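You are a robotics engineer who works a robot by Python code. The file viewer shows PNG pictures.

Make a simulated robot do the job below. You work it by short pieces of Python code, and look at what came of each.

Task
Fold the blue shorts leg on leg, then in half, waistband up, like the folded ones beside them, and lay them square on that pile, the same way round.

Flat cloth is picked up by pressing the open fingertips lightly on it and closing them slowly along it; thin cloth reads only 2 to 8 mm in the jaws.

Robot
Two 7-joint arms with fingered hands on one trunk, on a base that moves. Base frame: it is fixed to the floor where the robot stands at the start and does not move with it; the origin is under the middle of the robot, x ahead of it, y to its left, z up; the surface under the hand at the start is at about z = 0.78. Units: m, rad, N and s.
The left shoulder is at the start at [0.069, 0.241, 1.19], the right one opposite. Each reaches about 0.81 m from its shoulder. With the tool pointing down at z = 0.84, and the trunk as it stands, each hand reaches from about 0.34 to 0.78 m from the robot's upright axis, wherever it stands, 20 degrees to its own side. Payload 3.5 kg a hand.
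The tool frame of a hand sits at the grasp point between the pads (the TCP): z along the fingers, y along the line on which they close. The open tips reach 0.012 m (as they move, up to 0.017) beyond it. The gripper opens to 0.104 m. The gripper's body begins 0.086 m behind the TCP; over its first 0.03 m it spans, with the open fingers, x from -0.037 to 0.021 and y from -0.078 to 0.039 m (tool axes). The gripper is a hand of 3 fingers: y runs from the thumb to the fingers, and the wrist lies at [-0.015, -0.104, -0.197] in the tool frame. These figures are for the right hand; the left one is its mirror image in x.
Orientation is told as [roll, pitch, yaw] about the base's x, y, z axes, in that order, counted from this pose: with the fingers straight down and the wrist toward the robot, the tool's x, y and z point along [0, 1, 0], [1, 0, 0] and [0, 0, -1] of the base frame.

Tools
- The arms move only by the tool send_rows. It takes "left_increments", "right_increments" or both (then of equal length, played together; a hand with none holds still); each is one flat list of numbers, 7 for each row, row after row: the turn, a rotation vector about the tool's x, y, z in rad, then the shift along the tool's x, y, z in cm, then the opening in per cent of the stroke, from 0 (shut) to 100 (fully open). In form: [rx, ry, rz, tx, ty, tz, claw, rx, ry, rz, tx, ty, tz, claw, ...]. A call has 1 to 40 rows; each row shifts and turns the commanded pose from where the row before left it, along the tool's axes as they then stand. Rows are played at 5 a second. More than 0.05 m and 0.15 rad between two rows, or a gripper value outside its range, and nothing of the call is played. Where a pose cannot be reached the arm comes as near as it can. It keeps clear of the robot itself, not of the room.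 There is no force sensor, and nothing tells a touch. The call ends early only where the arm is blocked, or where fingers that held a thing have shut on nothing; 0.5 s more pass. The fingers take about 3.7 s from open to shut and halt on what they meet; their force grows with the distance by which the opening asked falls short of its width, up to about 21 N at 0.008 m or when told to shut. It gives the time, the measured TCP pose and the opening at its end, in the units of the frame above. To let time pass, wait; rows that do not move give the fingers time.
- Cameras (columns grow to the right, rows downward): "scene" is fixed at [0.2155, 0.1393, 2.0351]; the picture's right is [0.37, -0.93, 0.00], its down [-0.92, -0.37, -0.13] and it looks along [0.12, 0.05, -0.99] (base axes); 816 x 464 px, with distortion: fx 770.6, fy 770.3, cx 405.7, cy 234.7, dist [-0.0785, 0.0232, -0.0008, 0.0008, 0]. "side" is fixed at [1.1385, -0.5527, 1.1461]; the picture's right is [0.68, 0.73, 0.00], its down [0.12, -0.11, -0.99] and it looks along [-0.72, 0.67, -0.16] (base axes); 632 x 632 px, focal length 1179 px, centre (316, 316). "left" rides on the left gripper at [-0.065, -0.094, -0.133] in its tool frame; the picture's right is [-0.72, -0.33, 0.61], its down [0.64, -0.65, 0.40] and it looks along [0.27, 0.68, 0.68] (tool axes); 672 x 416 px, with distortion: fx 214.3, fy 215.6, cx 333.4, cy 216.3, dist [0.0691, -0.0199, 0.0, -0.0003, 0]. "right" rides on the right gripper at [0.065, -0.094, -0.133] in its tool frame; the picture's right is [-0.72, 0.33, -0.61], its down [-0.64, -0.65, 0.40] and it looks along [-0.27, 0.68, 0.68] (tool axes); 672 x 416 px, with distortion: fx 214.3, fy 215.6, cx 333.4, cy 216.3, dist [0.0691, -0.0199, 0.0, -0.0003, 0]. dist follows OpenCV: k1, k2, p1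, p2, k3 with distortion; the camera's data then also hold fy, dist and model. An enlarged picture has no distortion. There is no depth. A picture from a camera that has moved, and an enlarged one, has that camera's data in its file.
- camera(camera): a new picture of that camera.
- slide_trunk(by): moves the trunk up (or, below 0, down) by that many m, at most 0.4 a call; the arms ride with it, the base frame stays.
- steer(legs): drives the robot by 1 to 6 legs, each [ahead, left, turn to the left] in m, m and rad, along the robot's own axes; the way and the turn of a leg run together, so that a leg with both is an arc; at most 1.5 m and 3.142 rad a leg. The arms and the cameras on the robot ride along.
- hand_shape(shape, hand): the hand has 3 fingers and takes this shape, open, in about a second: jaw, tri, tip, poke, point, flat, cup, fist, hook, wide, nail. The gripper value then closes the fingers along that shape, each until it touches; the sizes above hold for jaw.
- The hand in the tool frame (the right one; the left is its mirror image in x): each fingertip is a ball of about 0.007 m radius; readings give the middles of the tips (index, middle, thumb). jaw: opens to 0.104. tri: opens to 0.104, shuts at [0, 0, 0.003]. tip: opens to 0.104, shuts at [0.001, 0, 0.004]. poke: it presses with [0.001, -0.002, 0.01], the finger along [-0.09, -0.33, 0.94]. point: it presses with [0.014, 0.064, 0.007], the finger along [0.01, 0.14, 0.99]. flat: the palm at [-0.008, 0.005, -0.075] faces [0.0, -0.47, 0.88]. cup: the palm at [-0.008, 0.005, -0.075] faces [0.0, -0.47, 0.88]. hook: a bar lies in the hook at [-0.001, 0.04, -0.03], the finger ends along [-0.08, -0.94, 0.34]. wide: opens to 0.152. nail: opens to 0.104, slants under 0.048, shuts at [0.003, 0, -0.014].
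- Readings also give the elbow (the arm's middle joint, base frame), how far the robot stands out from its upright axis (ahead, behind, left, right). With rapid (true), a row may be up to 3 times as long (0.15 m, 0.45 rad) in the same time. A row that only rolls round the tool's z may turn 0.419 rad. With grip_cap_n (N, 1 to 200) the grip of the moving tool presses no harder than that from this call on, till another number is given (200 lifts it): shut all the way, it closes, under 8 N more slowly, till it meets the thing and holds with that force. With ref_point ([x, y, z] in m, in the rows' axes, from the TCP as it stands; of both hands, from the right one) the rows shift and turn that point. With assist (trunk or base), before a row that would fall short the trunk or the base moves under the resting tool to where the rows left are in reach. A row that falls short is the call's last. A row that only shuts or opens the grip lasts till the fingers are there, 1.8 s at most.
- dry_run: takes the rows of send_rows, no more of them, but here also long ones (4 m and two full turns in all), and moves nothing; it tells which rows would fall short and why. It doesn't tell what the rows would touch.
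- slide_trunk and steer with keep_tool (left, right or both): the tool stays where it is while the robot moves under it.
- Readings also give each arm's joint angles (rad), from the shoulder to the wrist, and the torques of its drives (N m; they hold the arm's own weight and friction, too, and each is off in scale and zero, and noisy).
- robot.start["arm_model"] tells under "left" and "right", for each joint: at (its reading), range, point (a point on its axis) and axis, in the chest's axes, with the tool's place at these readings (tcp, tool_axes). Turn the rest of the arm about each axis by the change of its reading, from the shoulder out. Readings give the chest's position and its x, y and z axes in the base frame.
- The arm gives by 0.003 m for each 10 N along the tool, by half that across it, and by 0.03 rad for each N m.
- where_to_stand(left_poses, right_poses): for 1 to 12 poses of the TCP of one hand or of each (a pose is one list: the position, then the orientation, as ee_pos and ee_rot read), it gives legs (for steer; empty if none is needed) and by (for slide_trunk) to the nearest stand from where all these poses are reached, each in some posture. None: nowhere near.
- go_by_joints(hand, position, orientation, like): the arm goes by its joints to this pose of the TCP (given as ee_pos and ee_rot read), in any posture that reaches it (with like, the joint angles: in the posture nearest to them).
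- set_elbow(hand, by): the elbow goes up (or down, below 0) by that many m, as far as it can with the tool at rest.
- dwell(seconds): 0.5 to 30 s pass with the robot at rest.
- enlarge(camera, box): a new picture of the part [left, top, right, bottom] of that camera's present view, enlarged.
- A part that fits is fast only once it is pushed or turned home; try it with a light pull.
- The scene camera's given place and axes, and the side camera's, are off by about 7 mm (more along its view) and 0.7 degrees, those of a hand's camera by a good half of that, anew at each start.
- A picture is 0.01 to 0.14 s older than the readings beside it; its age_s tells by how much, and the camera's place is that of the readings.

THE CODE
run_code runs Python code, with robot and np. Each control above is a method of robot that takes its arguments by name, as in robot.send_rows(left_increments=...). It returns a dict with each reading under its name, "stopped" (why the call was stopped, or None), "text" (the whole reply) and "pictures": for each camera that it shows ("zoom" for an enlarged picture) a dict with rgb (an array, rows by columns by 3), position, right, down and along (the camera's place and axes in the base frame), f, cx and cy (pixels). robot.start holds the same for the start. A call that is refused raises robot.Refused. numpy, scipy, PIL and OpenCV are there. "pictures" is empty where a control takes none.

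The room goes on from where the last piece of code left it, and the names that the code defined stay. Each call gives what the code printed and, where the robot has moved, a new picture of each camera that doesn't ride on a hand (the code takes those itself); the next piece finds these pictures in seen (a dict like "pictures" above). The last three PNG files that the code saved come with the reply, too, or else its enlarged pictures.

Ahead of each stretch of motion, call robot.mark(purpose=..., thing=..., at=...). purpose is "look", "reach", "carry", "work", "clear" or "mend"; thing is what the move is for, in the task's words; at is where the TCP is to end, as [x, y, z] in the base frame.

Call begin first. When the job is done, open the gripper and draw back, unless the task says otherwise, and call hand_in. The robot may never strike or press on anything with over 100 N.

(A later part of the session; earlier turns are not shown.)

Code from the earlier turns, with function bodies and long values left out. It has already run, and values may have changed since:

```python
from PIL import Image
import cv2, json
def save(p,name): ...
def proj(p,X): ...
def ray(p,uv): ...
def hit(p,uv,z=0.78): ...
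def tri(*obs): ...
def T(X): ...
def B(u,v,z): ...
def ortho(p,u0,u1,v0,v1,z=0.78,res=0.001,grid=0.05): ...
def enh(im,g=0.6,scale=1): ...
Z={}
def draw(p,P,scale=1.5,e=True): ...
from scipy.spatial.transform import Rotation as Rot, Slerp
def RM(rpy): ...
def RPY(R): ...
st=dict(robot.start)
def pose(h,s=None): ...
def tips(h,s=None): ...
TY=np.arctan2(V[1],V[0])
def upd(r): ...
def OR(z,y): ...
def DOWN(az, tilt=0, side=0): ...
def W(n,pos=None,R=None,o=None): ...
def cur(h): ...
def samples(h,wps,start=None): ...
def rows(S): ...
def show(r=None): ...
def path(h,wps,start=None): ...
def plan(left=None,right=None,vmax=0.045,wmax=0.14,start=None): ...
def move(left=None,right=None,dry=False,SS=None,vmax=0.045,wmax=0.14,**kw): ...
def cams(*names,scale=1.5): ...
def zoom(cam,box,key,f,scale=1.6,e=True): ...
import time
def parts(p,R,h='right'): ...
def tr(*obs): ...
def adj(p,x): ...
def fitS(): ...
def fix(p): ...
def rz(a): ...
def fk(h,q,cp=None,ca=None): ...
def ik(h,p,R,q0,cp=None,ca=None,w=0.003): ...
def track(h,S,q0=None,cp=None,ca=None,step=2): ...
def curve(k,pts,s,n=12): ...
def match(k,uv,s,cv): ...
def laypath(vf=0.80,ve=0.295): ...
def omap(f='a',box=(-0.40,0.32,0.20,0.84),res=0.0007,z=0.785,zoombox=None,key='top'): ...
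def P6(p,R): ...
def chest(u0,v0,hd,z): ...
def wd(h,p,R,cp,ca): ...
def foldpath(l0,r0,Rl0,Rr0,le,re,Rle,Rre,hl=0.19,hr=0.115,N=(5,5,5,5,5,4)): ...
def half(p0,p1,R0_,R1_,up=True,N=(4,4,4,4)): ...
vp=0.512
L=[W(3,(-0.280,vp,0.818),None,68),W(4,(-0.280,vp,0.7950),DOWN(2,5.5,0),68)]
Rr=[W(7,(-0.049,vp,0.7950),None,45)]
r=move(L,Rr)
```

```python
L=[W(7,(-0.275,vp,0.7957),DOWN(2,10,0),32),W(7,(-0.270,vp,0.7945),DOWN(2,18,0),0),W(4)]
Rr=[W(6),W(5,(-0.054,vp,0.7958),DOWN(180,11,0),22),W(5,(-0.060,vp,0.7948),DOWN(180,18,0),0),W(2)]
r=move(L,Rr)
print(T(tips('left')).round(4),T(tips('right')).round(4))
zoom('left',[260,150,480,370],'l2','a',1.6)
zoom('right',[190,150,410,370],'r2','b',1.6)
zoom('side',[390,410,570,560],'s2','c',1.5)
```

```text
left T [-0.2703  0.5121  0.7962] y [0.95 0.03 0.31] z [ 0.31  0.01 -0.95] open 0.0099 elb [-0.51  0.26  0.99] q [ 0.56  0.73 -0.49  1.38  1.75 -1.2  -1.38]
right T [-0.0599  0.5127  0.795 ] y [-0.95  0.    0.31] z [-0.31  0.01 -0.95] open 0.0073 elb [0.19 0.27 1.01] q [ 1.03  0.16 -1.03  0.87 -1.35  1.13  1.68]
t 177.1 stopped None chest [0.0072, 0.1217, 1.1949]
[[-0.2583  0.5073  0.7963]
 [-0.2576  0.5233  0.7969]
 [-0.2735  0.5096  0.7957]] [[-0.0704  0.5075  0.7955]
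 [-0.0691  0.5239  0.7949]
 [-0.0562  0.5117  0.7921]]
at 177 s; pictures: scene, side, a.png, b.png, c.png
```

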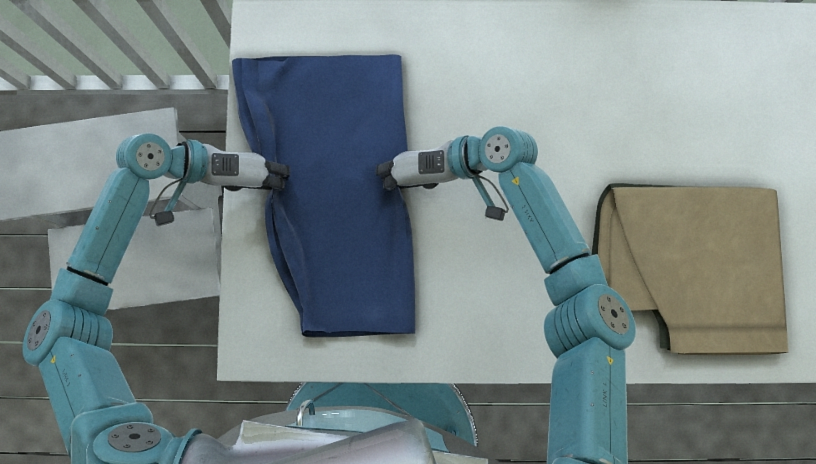

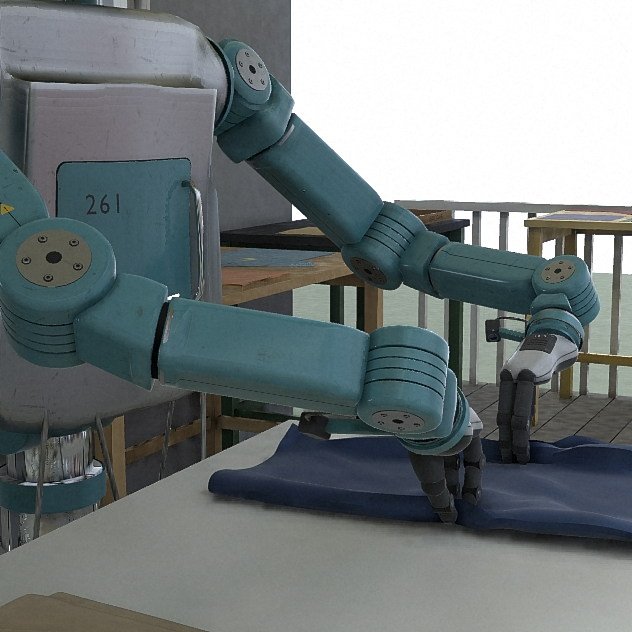

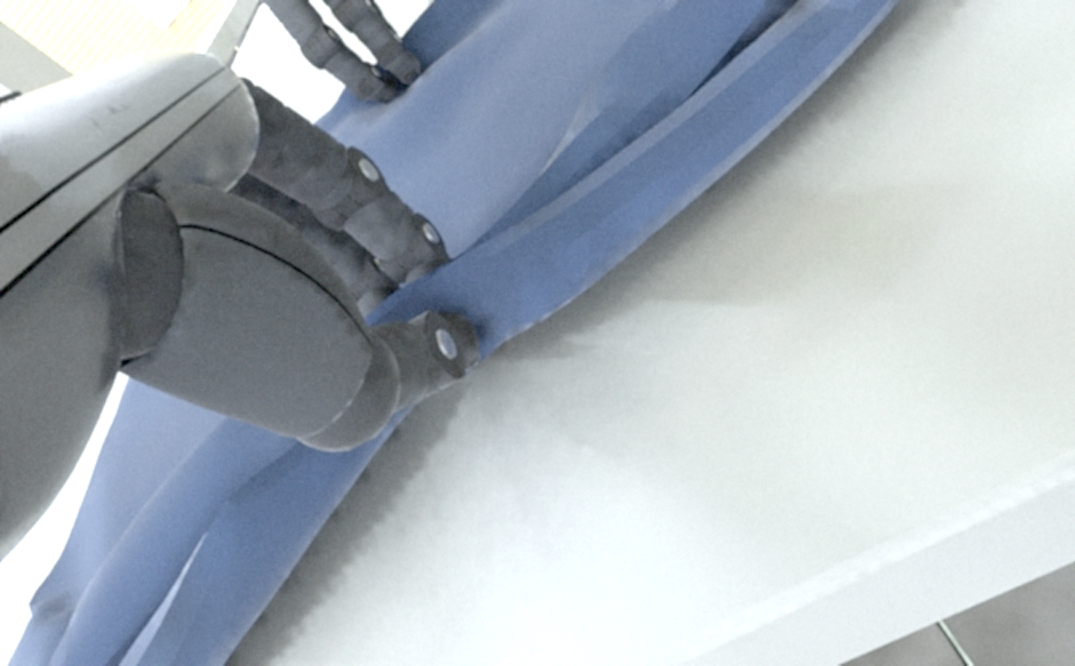

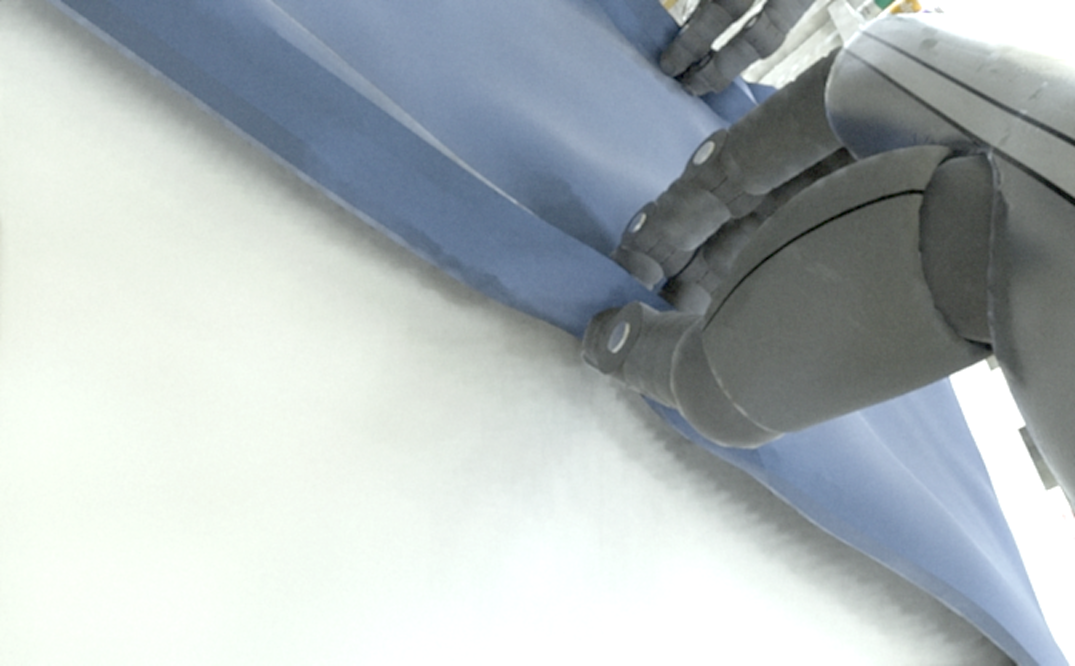

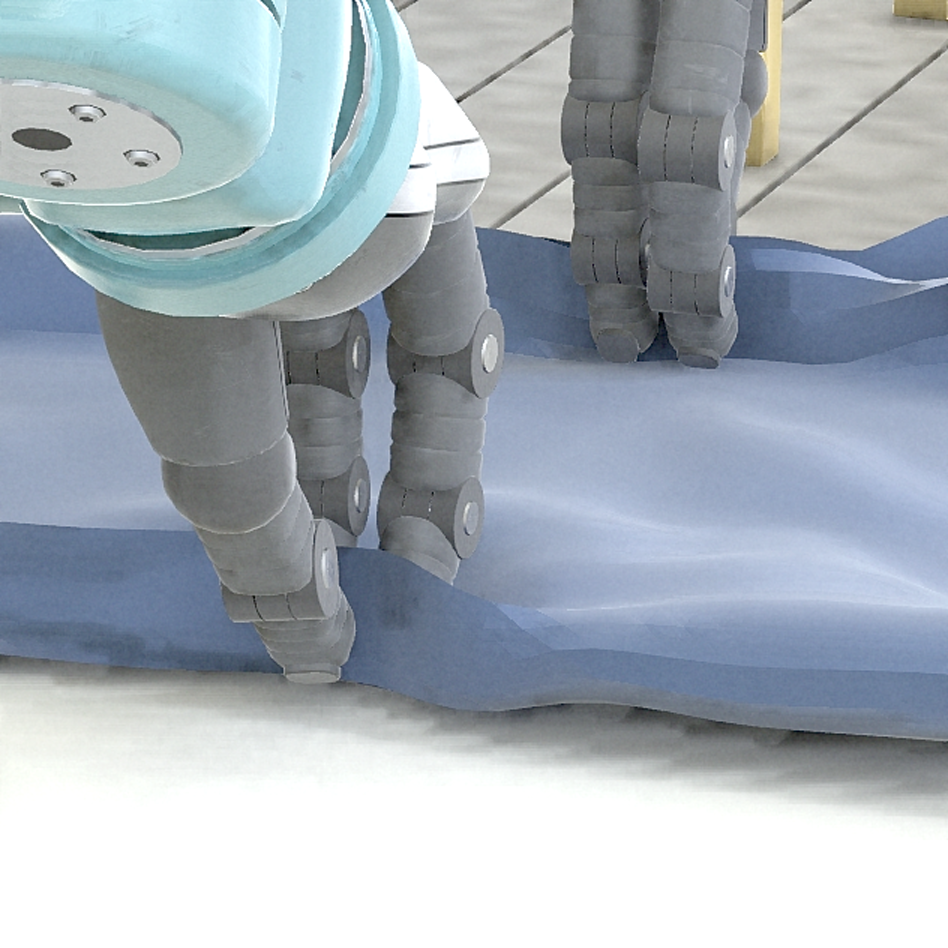

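```python
L=[W(6,(-0.271,vp,0.85),DOWN(1,28,0)),W(14,(-0.273,vp-0.02,1.10),DOWN(0,58,0))]
Rr=[W(6,(-0.059,vp,0.85),DOWN(180,28,0)),W(14,(-0.057,vp-0.02,1.10),DOWN(180,58,0))]
SS=plan(L,Rr)
r=move(SS=SS,dry=True)
if 'every row is in reach' in r['text']:
    robot.mark(purpose='work',thing='fold the blue shorts in half',at=B(-0.273,vp-0.02,1.10).tolist())
    r=move(SS={h:s[:9] for h,s in SS.items()})
    cams('left','right')
```

```text
rows 20
every row is in reach
left T [-0.2707  0.5112  0.8785] y [0.85 0.01 0.53] z [ 0.53  0.01 -0.85] open 0.009 elb [-0.53  0.25  0.99] q [ 0.52  0.76 -0.33  1.44  1.98 -1.3  -1.4 ]
right T [-0.0591  0.5107  0.879 ] y [-0.85  0.    0.53] z [-0.53 -0.01 -0.85] open 0.0066 elb [0.22 0.26 1.02] q [ 1.02  0.25 -0.91  1.03 -1.18  1.21  1.71]
t 179.5 stopped None chest [0.0078, 0.1222, 1.1949]
at 180 s; pictures: scene, side, a.png, b.png
```

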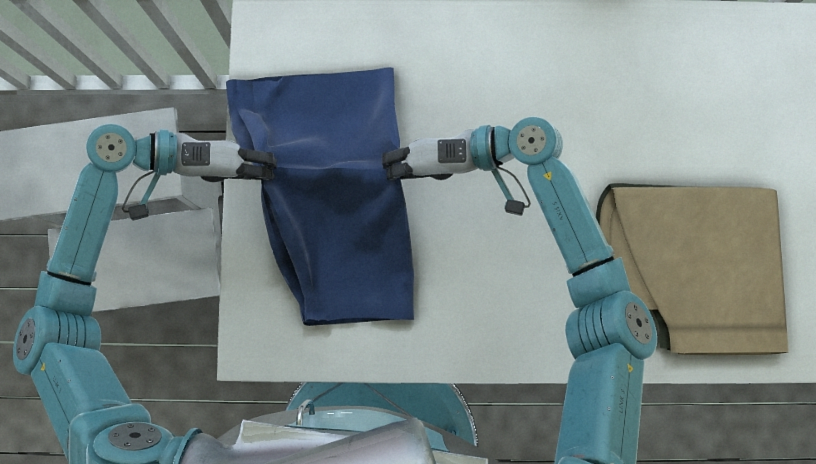

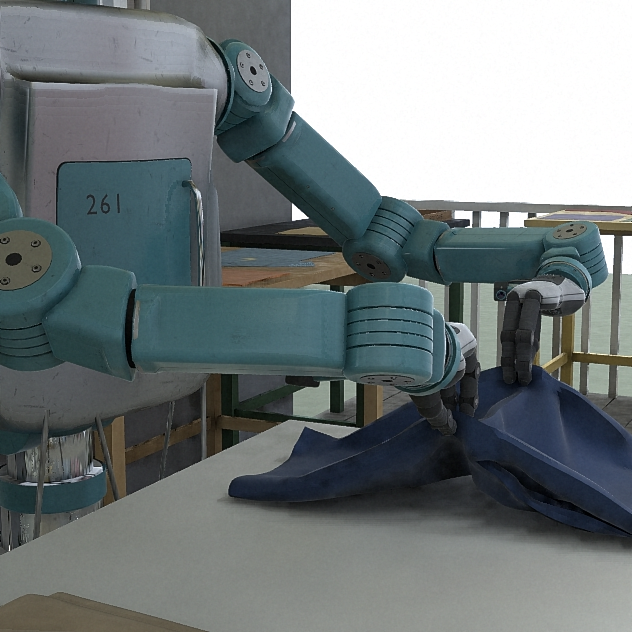

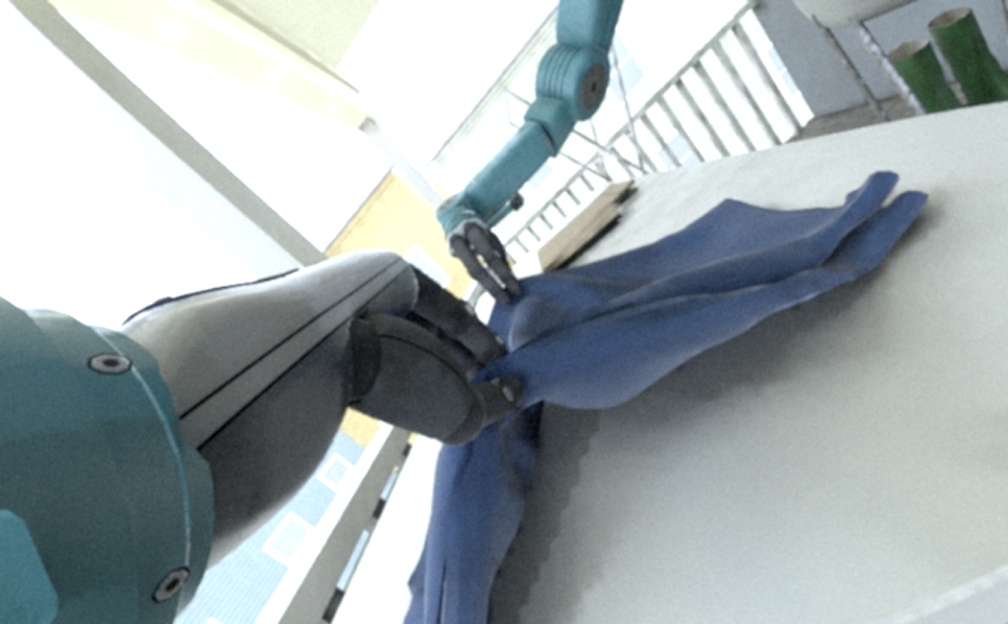

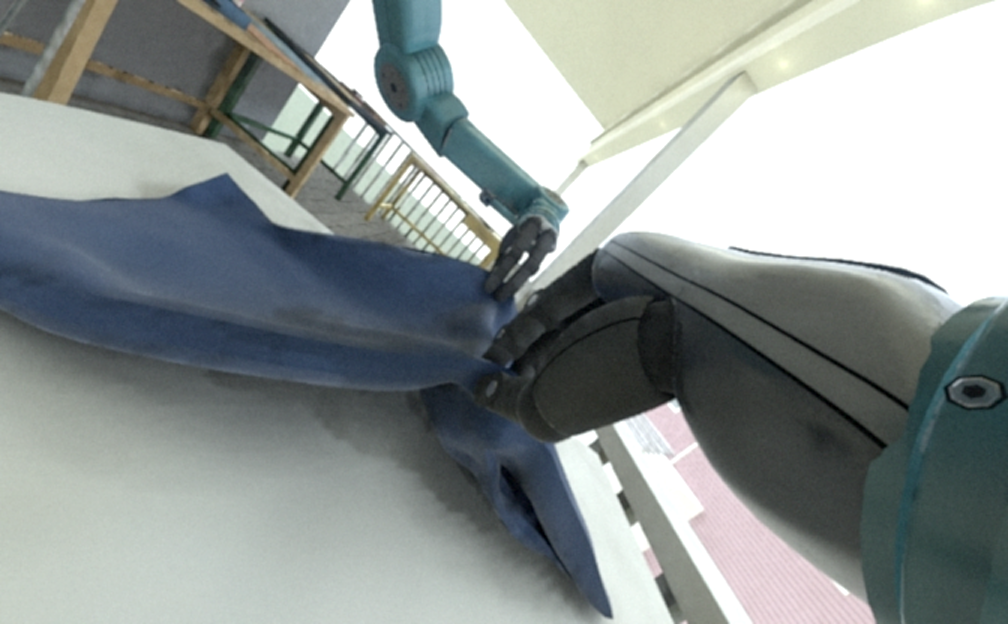

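```python
L=[W(13,(-0.273,vp-0.02,1.10),DOWN(0,60,0))]
Rr=[W(13,(-0.057,vp-0.02,1.10),DOWN(180,60,0))]
r=move(L,Rr)
time.sleep(1.5)
cams('left','right')
zoom('side',[330,150,632,480],'s2','c',1.5)
```

```text
left T [-0.2734  0.4924  1.1001] y [0.49 0.   0.87] z [ 0.87  0.   -0.49] open 0.009 elb [-0.54  0.25  1.01] q [ 0.52  0.81 -0.03  1.67  2.43 -1.28 -1.16]
right T [-0.0564  0.4907  1.0995] y [-0.49 -0.    0.87] z [-0.87  0.   -0.49] open 0.0025 elb [0.25 0.25 1.02] q [ 1.    0.34 -0.62  1.4  -0.87  1.16  1.94]
t 182.7 stopped None chest [0.008, 0.1222, 1.1943]
at 185 s; pictures: scene, side, a.png, b.png, c.png
```

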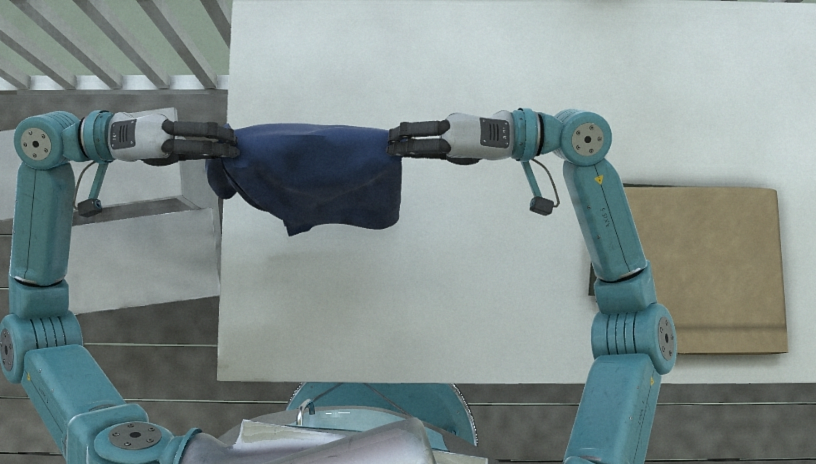

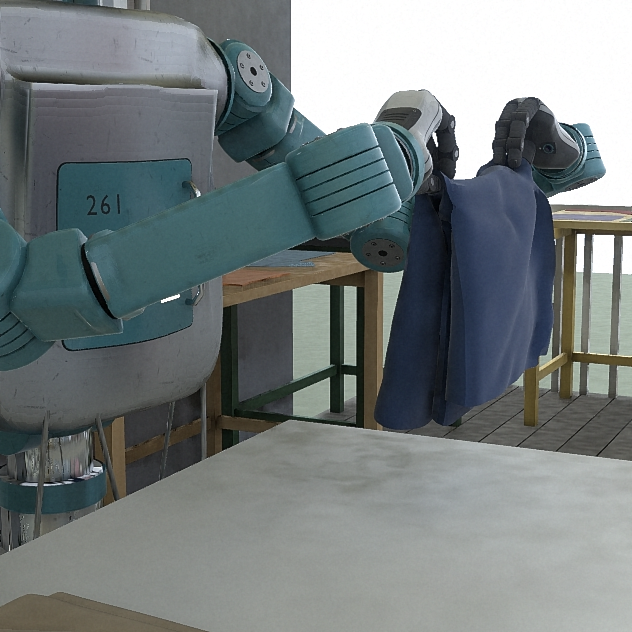

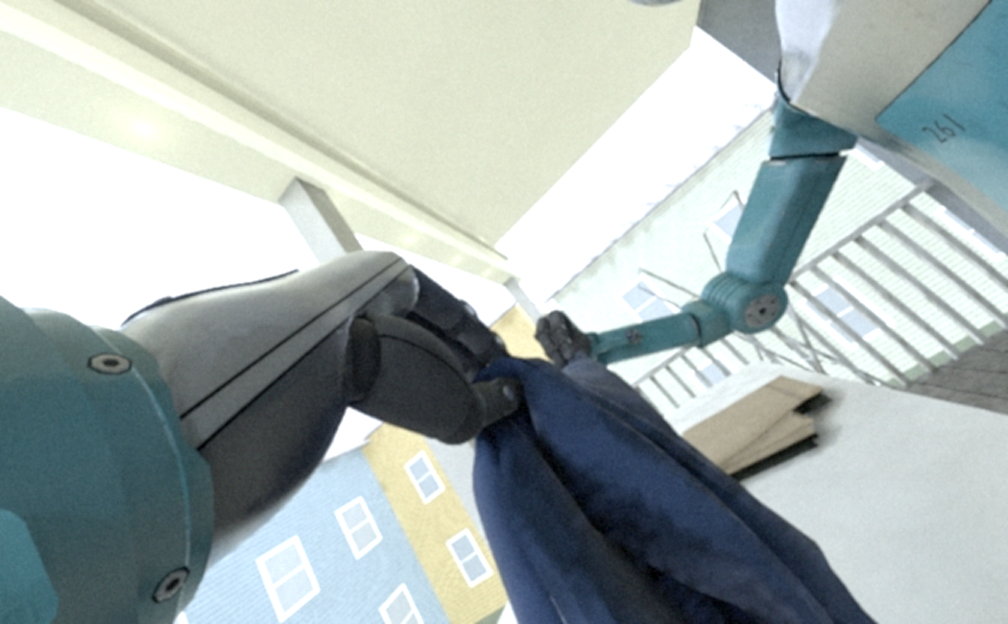

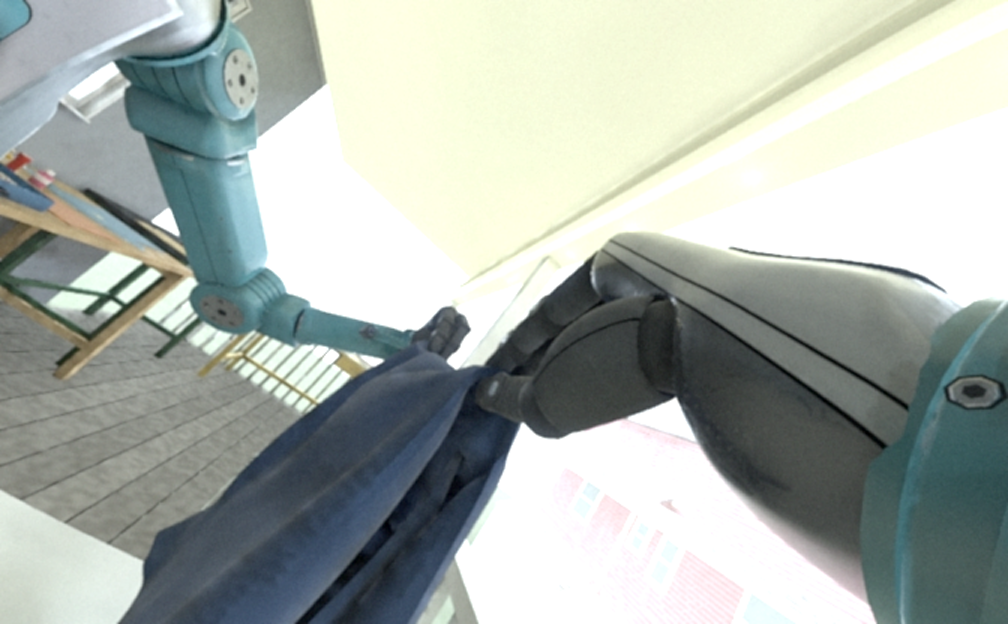

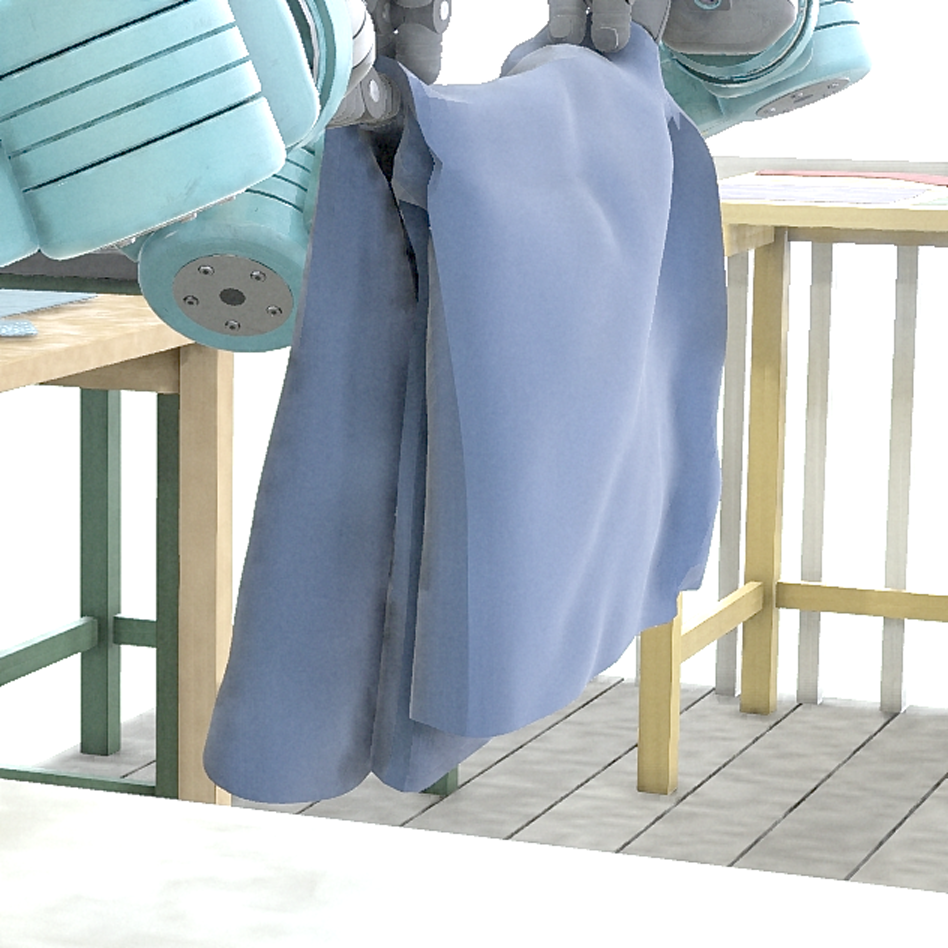

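```python
p=Z['left']
for uv in[(760,370),(880,388),(1005,410)]: print(T(hit(p,np.array(uv)/1.5,0.78)).round(3))
zoom('left',[420,120,672,330],'l2','a',1.8,False)
zoom('scene',[400,360,816,464],'c2','b',1.5,False)
```

```text
[0.802 0.221 0.78 ]
[0.33  0.192 0.78 ]
[0.129 0.185 0.78 ]
at 186 s; pictures: a.png, b.png
```

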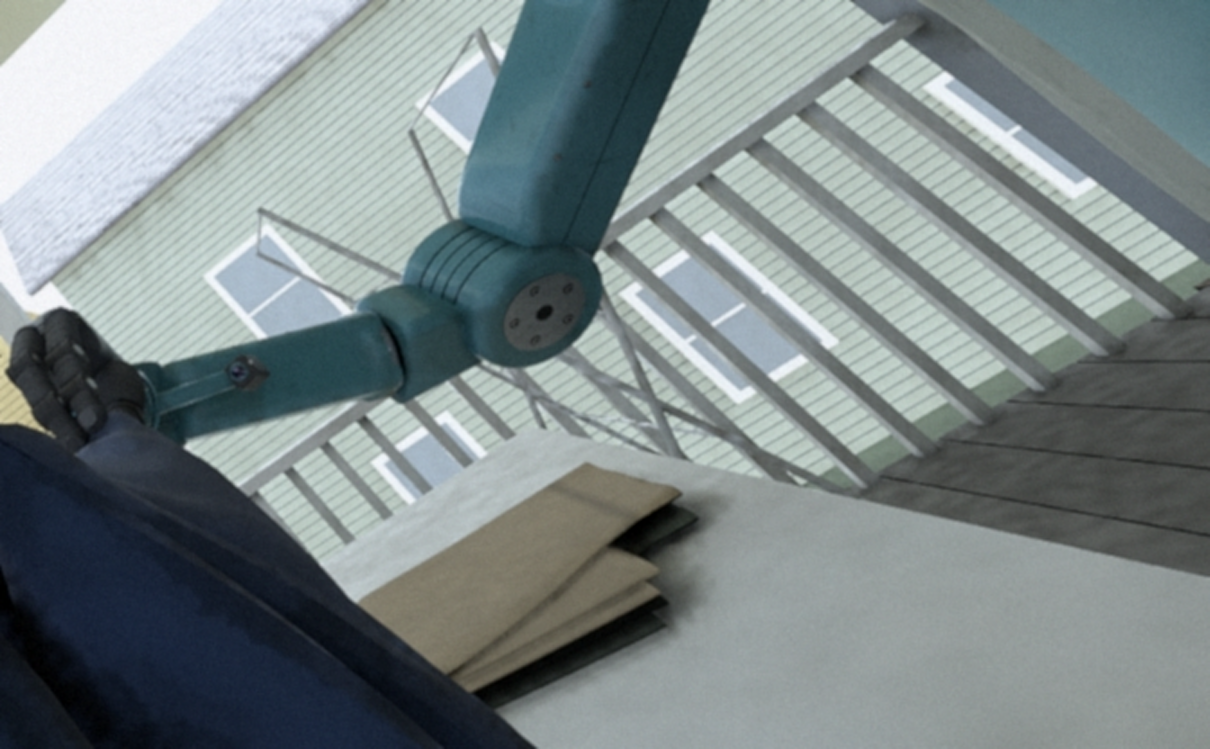

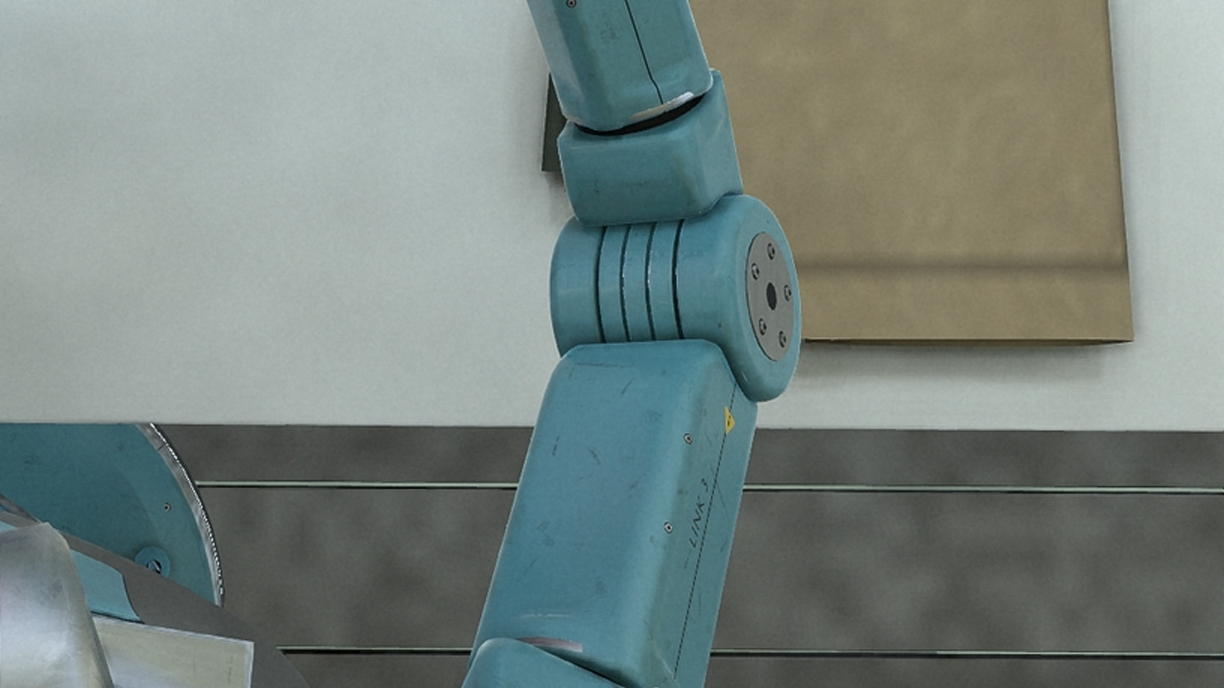

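```python
foot=T(hit(Z['pileL2'],np.array((1070,125))/1.8,0.0));print('rack foot',foot.round(2))
if foot[0]>1.15:
    robot.mark(purpose='carry',thing='folded blue shorts to the pile',at=B(0.541,0.48,0.838).tolist())
    r=upd(robot.steer(legs=[[0.017,-0.551,0.162]])); print(r['stopped'],T(np.r_[r['robot x, y, heading'][:2],0]),np.degrees(r['robot x, y, heading'][2]-TY)); show()
    cams('left','right')
```

```text
rack foot [ 1.09 -0.23  0.  ]
at 186 s; pictures: none, as the robot has not moved
```

```python
import os,glob
print(os.getcwd());fs=sorted(glob.glob('**/*left*.png',recursive=True));print(fs)
I=Image.open(fs[3]);print(I.info)
```

```text
/workdir/runs/start0
['pics/000_left.png', 'pics/005_left.png', 'pics/020_left.png', 'pics/026_left.png', 'pics/051_left.png', 'pics/099_left.png', 'pics/104_left.png', 'pics/139_left.png', 'pics/161_left.png', 'pics/166_left.png', 'pics/175_left.png', 'pics/208_left.png', 'pics/216_left.png', 'pics/222_left.png', 'pics/228_left.png', 'pics/252_left.png', 'pics/256_left.png']
{}
at 186 s; pictures: none, as the robot has not moved
```

```python
print([f for f in sorted(os.listdir('pics')) if f.startswith('02')])
A=np.array(Image.open('pics/026_left.png').convert('RGB'));Bm=np.array(Image.open('pics/256_left.png').convert('RGB'))
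save(cv2.resize(A[0:160,330:580],None,fx=5,fy=5,interpolation=cv2.INTER_CUBIC),'a.png')
save(cv2.resize(Bm[130:290,390:640],None,fx=5,fy=5,interpolation=cv2.INTER_CUBIC),'b.png')
print(T(Z['pileL2']['position']),T(Z['left']['position']))
```

```text
['020_left.json', '020_left.png', '021_scene.json', '021_scene.png', '021_side.json', '021_side.png', '022_zoom.json', '022_zoom.png', '023_zoom.json', '023_zoom.png', '024_zoom.json', '024_zoom.png', '026_left.json', '026_left.png', '027_right.json', '027_right.png', '028_scene.json', '028_scene.png', '028_side.json', '028_side.png', '029_zoom.json', '029_zoom.png']
[-0.1141169   0.40149998  1.3338    ] [-0.43466219  0.42666276  1.0839    ]
at 186 s; pictures: a.png, b.png
```

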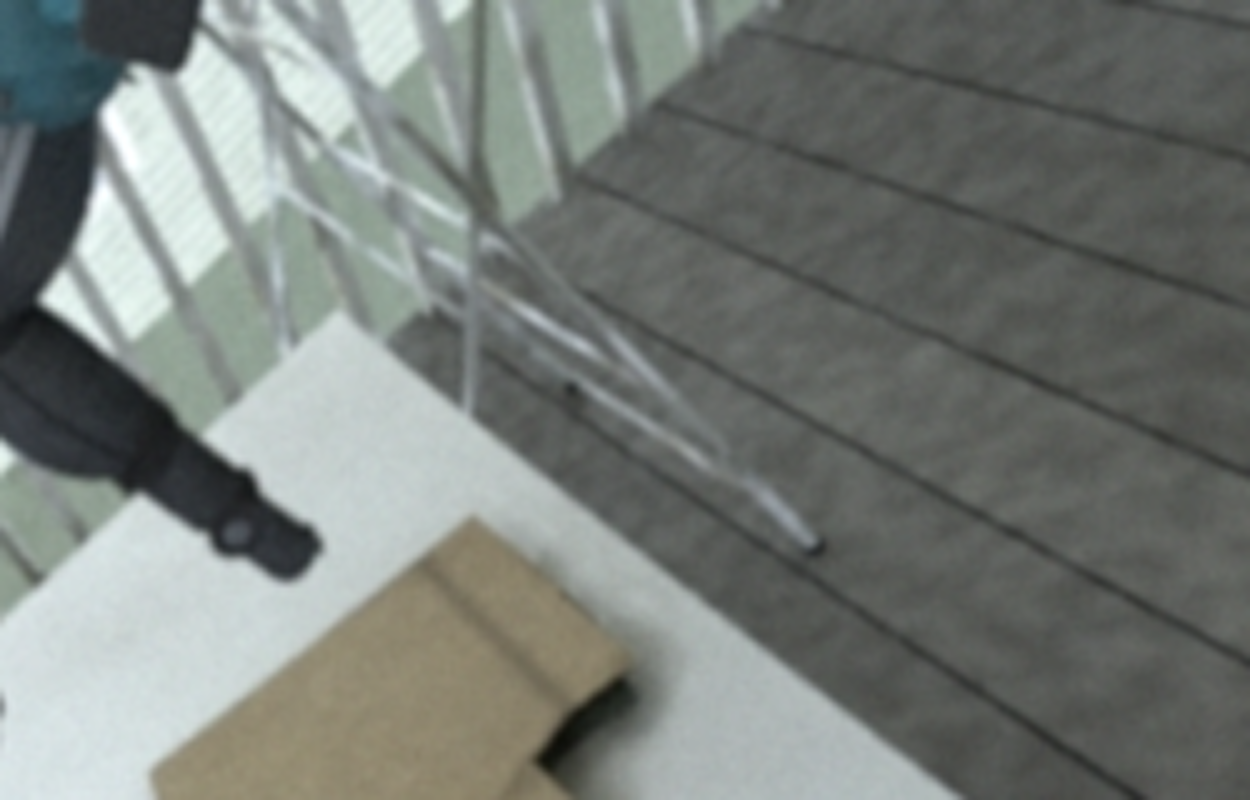

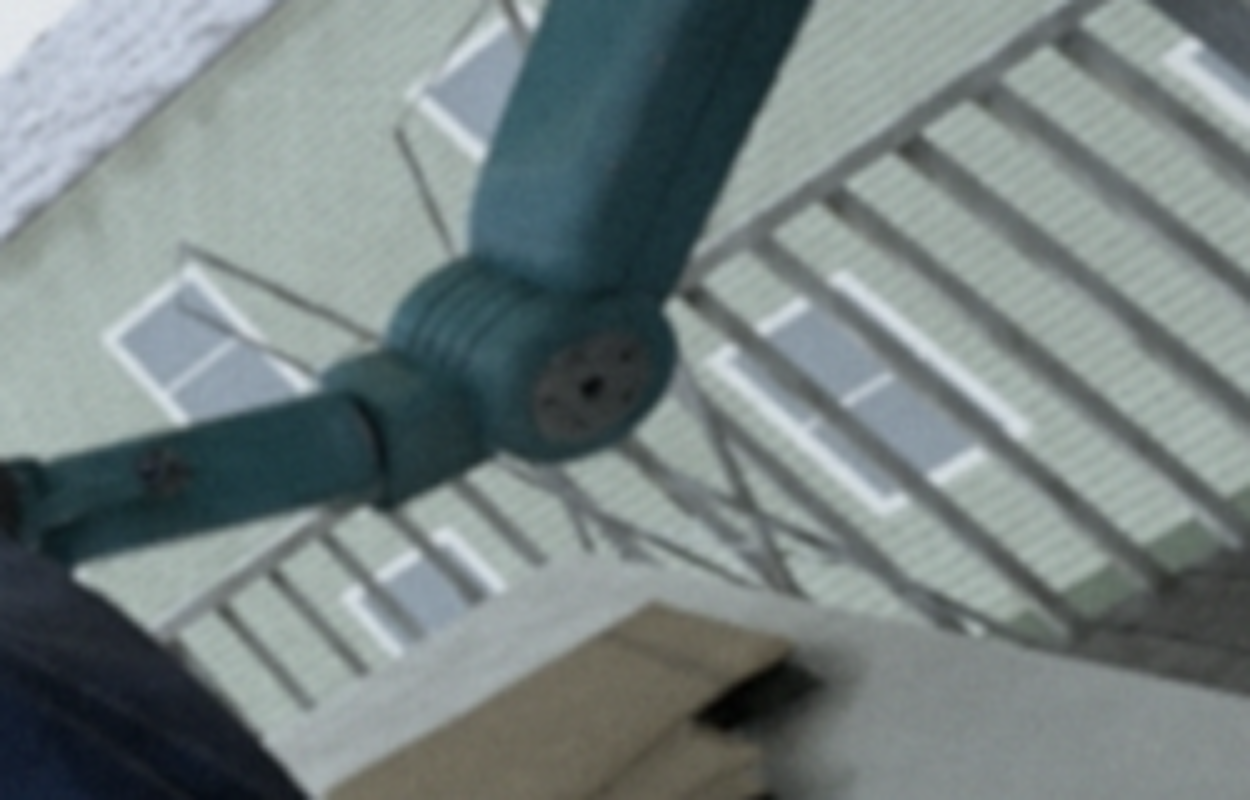

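```python
def loadpic(n):
    j=json.load(open('pics/%s.json'%n));return {k:(np.array(v) if isinstance(v,list) else v) for k,v in j.items()}
pa,pb=loadpic('026_left'),loadpic('256_left');print(pa.keys())
X,e=tri((pa,(330+480/5,205/5)),(pb,(390+735/5,130+490/5)));print(T(X).round(2),e)
print(T(hit(pa,(330+340/5,315/5),0.78)).round(2))
if T(X)[0]>1.02:
    robot.mark(purpose='carry',thing='folded blue shorts to the pile',at=B(0.541,0.48,0.838).tolist())
    r=upd(robot.steer(legs=[[0.016,-0.54,0.165]])); print(r['stopped'],T(np.r_[r['robot x, y, heading'][:2],0]),np.degrees(r['robot x, y, heading'][2]-TY)); show()
    cams('left','right')
```

```text
dict_keys(['position', 'right', 'down', 'along', 'f', 'cx', 'cy', 'fy', 'dist', 'model', 'age_s'])
[0.97 0.04 0.74] [0.0016179432533700148, 0.0016179432533700903]
[0.92 0.18 0.78]
at 186 s; pictures: none, as the robot has not moved
```

```python
robot.mark(purpose='carry',thing='folded blue shorts to the pile',at=B(0.541,0.48,0.838).tolist())
r=upd(robot.steer(legs=[[0.014,-0.535,0.165]])); print(r['stopped'],T(np.r_[r['robot x, y, heading'][:2],0]),np.degrees(r['robot x, y, heading'][2]-TY)); show()
cams('left','right')
```

```text
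None [ 0.41331265 -0.02854915  0.        ] -0.3996608775799819
left T [0.1854 0.4336 1.0999] y [0.49 0.08 0.87] z [ 0.86  0.13 -0.49] open 0.0089 elb [-0.04  0.15  1.01] q [ 0.52  0.81 -0.03  1.66  2.43 -1.28 -1.16]
right T [0.4002 0.4645 1.0991] y [-0.49 -0.08  0.87] z [-0.86 -0.13 -0.49] open 0.0025 elb [0.74 0.28 1.02] q [ 1.    0.34 -0.62  1.4  -0.87  1.16  1.93]
t 189.8 stopped None chest [0.1732, -0.375, 1.1943]
at 191 s; pictures: scene, side, a.png, b.png
```

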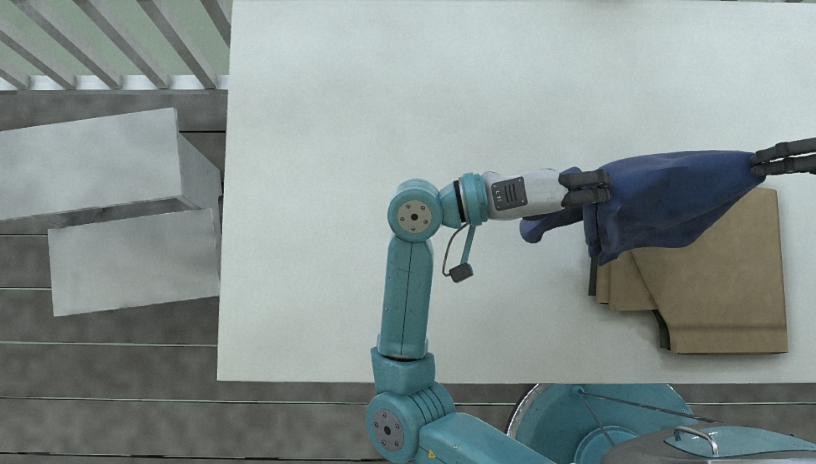

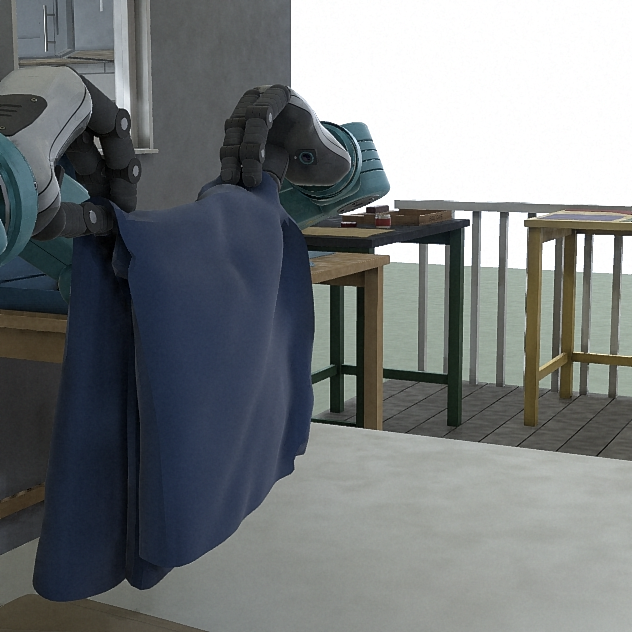

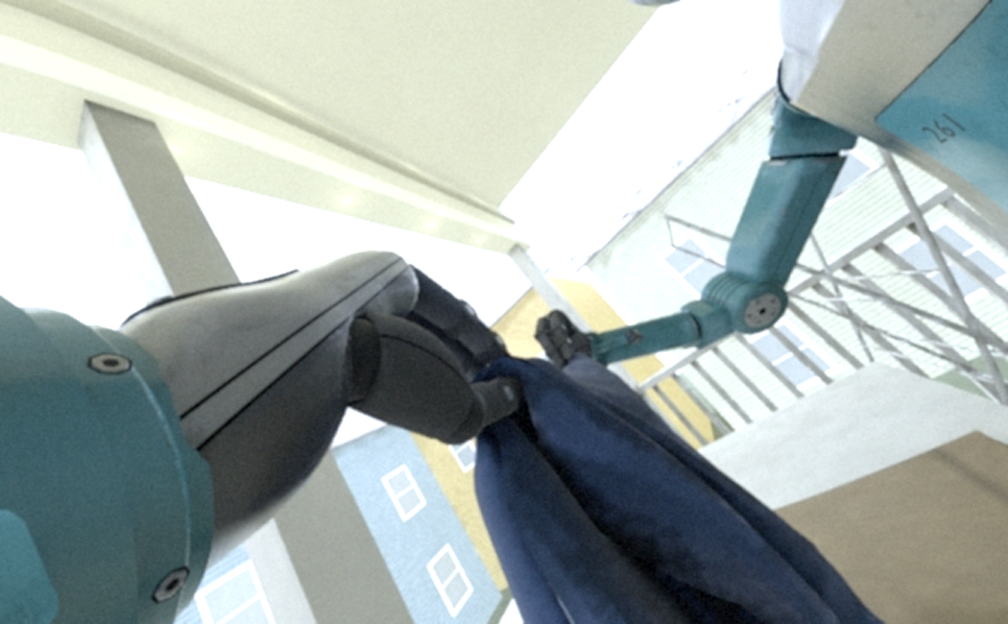

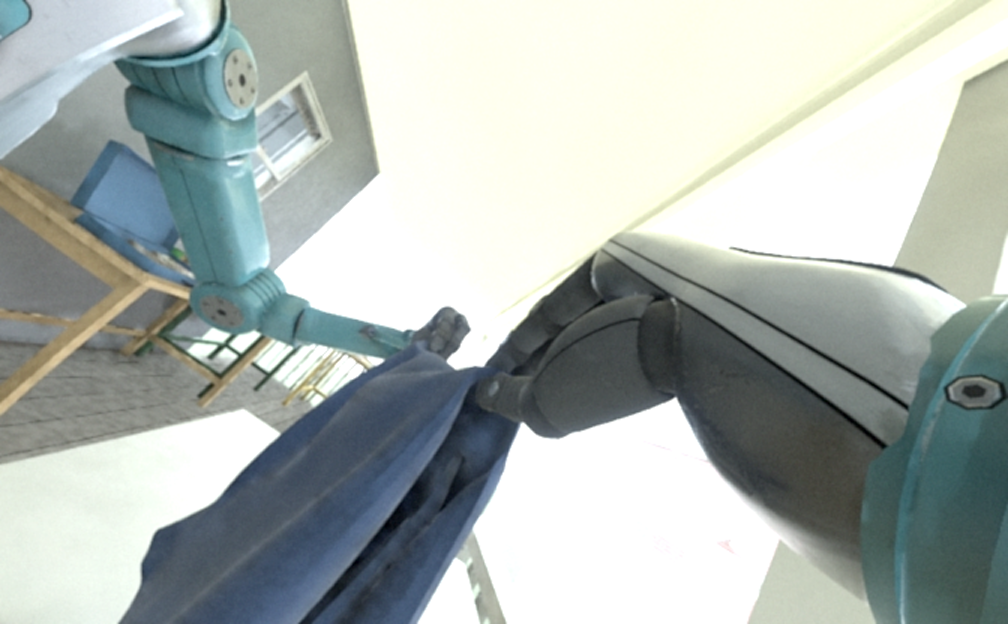

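```python
X,e=tri((pa,(330+480/5,205/5)),(pb,(390+735/5,130+490/5)),(Z['left'],(967/1.5,315/1.5)));print('rack',T(X).round(2),np.round(e,3))
zoom('side',[20,400,340,620],'s2','a',1.8)
zoom('scene',[500,130,790,290],'c2','b',1.7)
```

```text
rack [0.95 0.04 0.76] [0.007 0.012 0.018]
at 192 s; pictures: a.png, b.png
```

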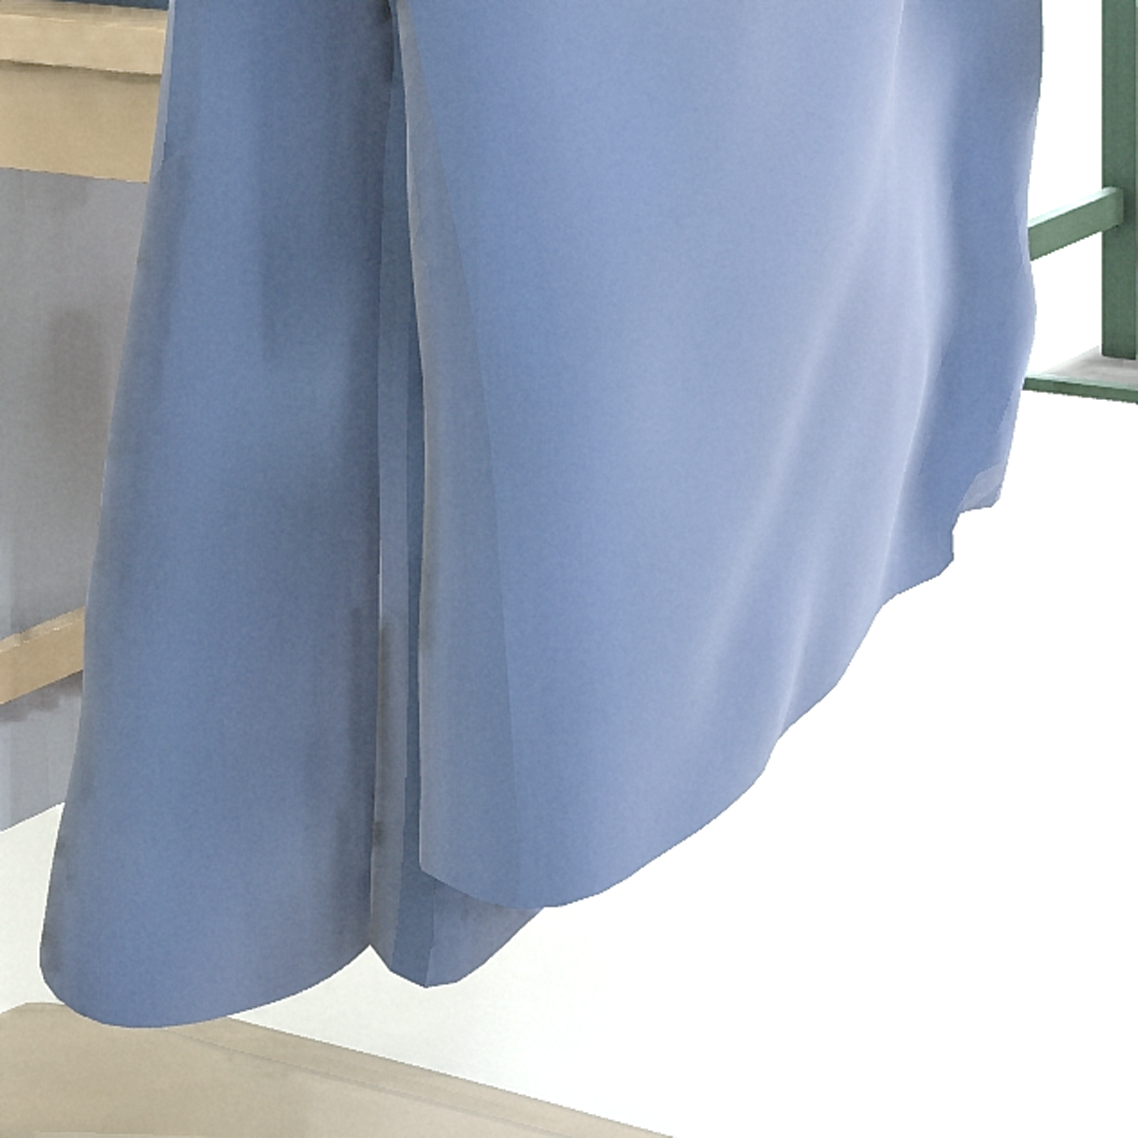

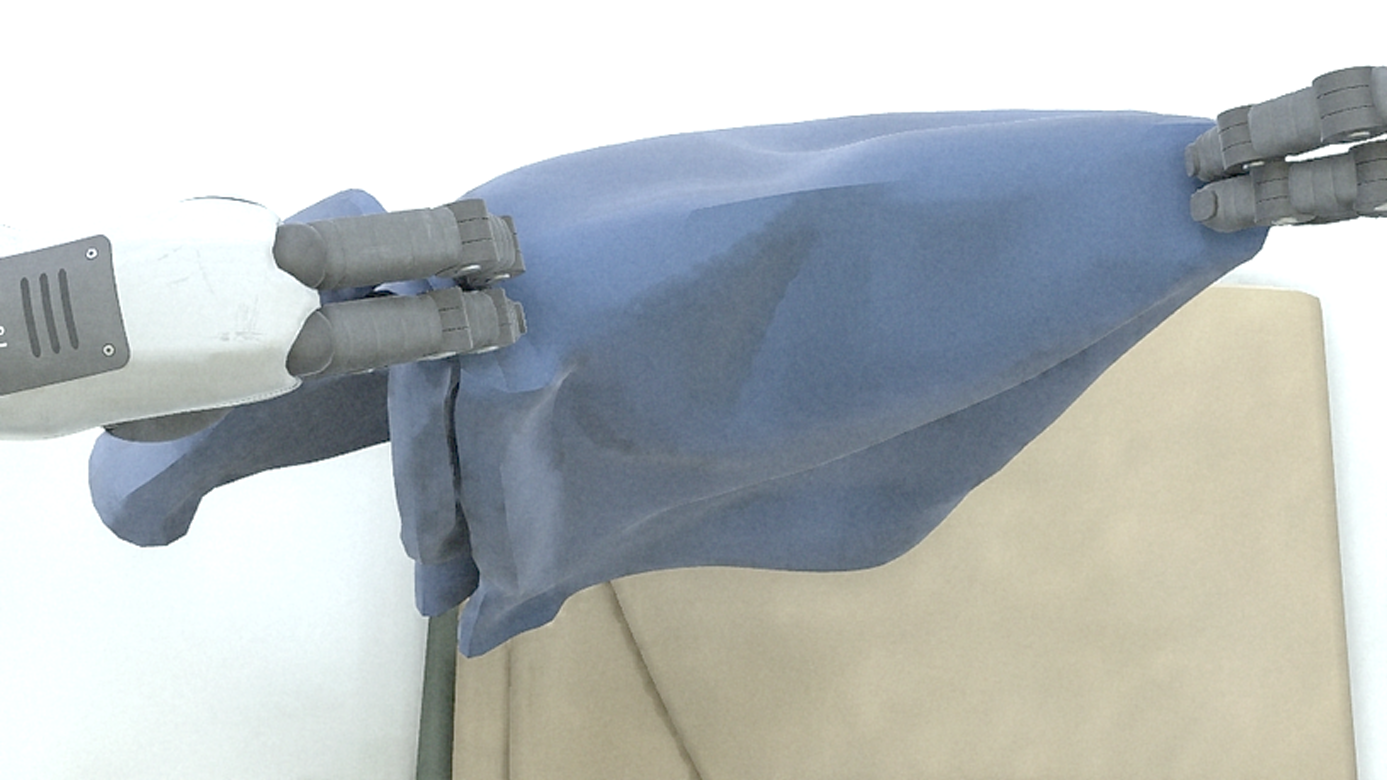

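```python
def hitu(p,uv,u):
    d=T(ray(p,uv));o=T(p['position']);return o+d*(u-o[0])/d[0]
ps=fix(Z['s2'])
for n,uv,u in[('outer leg inner hem',(420,868),0.415),('outer lobe',(550,905),0.405),('inner leg hem',(430,985),0.40),('waist fold',(130,1025),0.41),('waist near',(42,965),0.395),('outer leg outer hem',(995,505),0.14)]:
    print(n,hitu(ps,np.array(uv)/1.8,u).round(3))
for n,uv,z in[('waist corner top',(470,655),0.865),('waist corner low',(425,615),0.86),('inner leg outer hem',(140,540),0.88),('outer leg hip',(350,190),1.0)]:
    print(n,T(hit(fix(Z['c2']),np.array(uv)/1.7,z)).round(3))
uR=0.542;uL=uR-0.217
def place(v0=0.265,ve=0.478,ze=0.84):
    L=[W(14,(uL,v0,1.075),DOWN(-3,62,0)),W(5,(uL,v0+0.035,1.025),DOWN(0,60,0)),W(10,(uL,ve-0.04,0.875),DOWN(4,54,0)),W(5,(uL,ve,ze),DOWN(5,50,0))]
    Rr=[W(14,(uR,v0,1.075),DOWN(183,62,0)),W(5,(uR,v0+0.035,1.025),DOWN(180,60,0)),W(10,(uR,ve-0.04,0.875),DOWN(176,54,0)),W(5,(uR,ve,ze),DOWN(175,50,0))]
    return L,Rr
L,Rr=place();r=move(L,Rr,dry=True)
SS=plan(L,Rr);q=np.array(st['right_joint angles'])
for s in SS['right'][2::3]:
    q,e,m=ik('right',s[:3],Rot.from_quat(s[3:7]).as_matrix(),q);print(T(s[:3]).round(2),T(fk('right',q)[2][3]).round(2),round(m,2))
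```

```text
outer leg inner hem [0.415 0.494 0.911]
outer lobe [0.405 0.512 0.904]
inner leg hem [0.4   0.485 0.885]
waist fold [0.41  0.433 0.872]
waist near [0.395 0.402 0.872]
outer leg outer hem [0.14  0.456 0.894]
waist corner top [0.247 0.366 0.865]
waist corner low [0.234 0.38  0.86 ]
inner leg outer hem [0.138 0.403 0.88 ]
outer leg hip [0.183 0.491 1.   ]
rows 34
every row is in reach
[0.41 0.45 1.1 ] [0.75 0.27 1.01] 0.78
[0.44 0.41 1.1 ] [0.79 0.23 1.  ] 0.78
[0.49 0.34 1.09] [0.84 0.16 0.99] 0.5
[0.53 0.29 1.08] [0.87 0.09 0.99] 0.31
[0.54 0.26 1.08] [0.88 0.05 0.99] 0.24
[0.54 0.28 1.05] [0.88 0.05 0.99] 0.31
[0.54 0.31 1.01] [0.86 0.07 0.97] 0.45
[0.54 0.35 0.96] [0.84 0.09 0.96] 0.68
[0.54 0.4  0.91] [0.82 0.13 0.95] 0.74
[0.54 0.44 0.88] [0.79 0.16 0.95] 0.67
[0.54 0.47 0.85] [0.77 0.19 0.96] 0.62
at 192 s; pictures: scene, side
```

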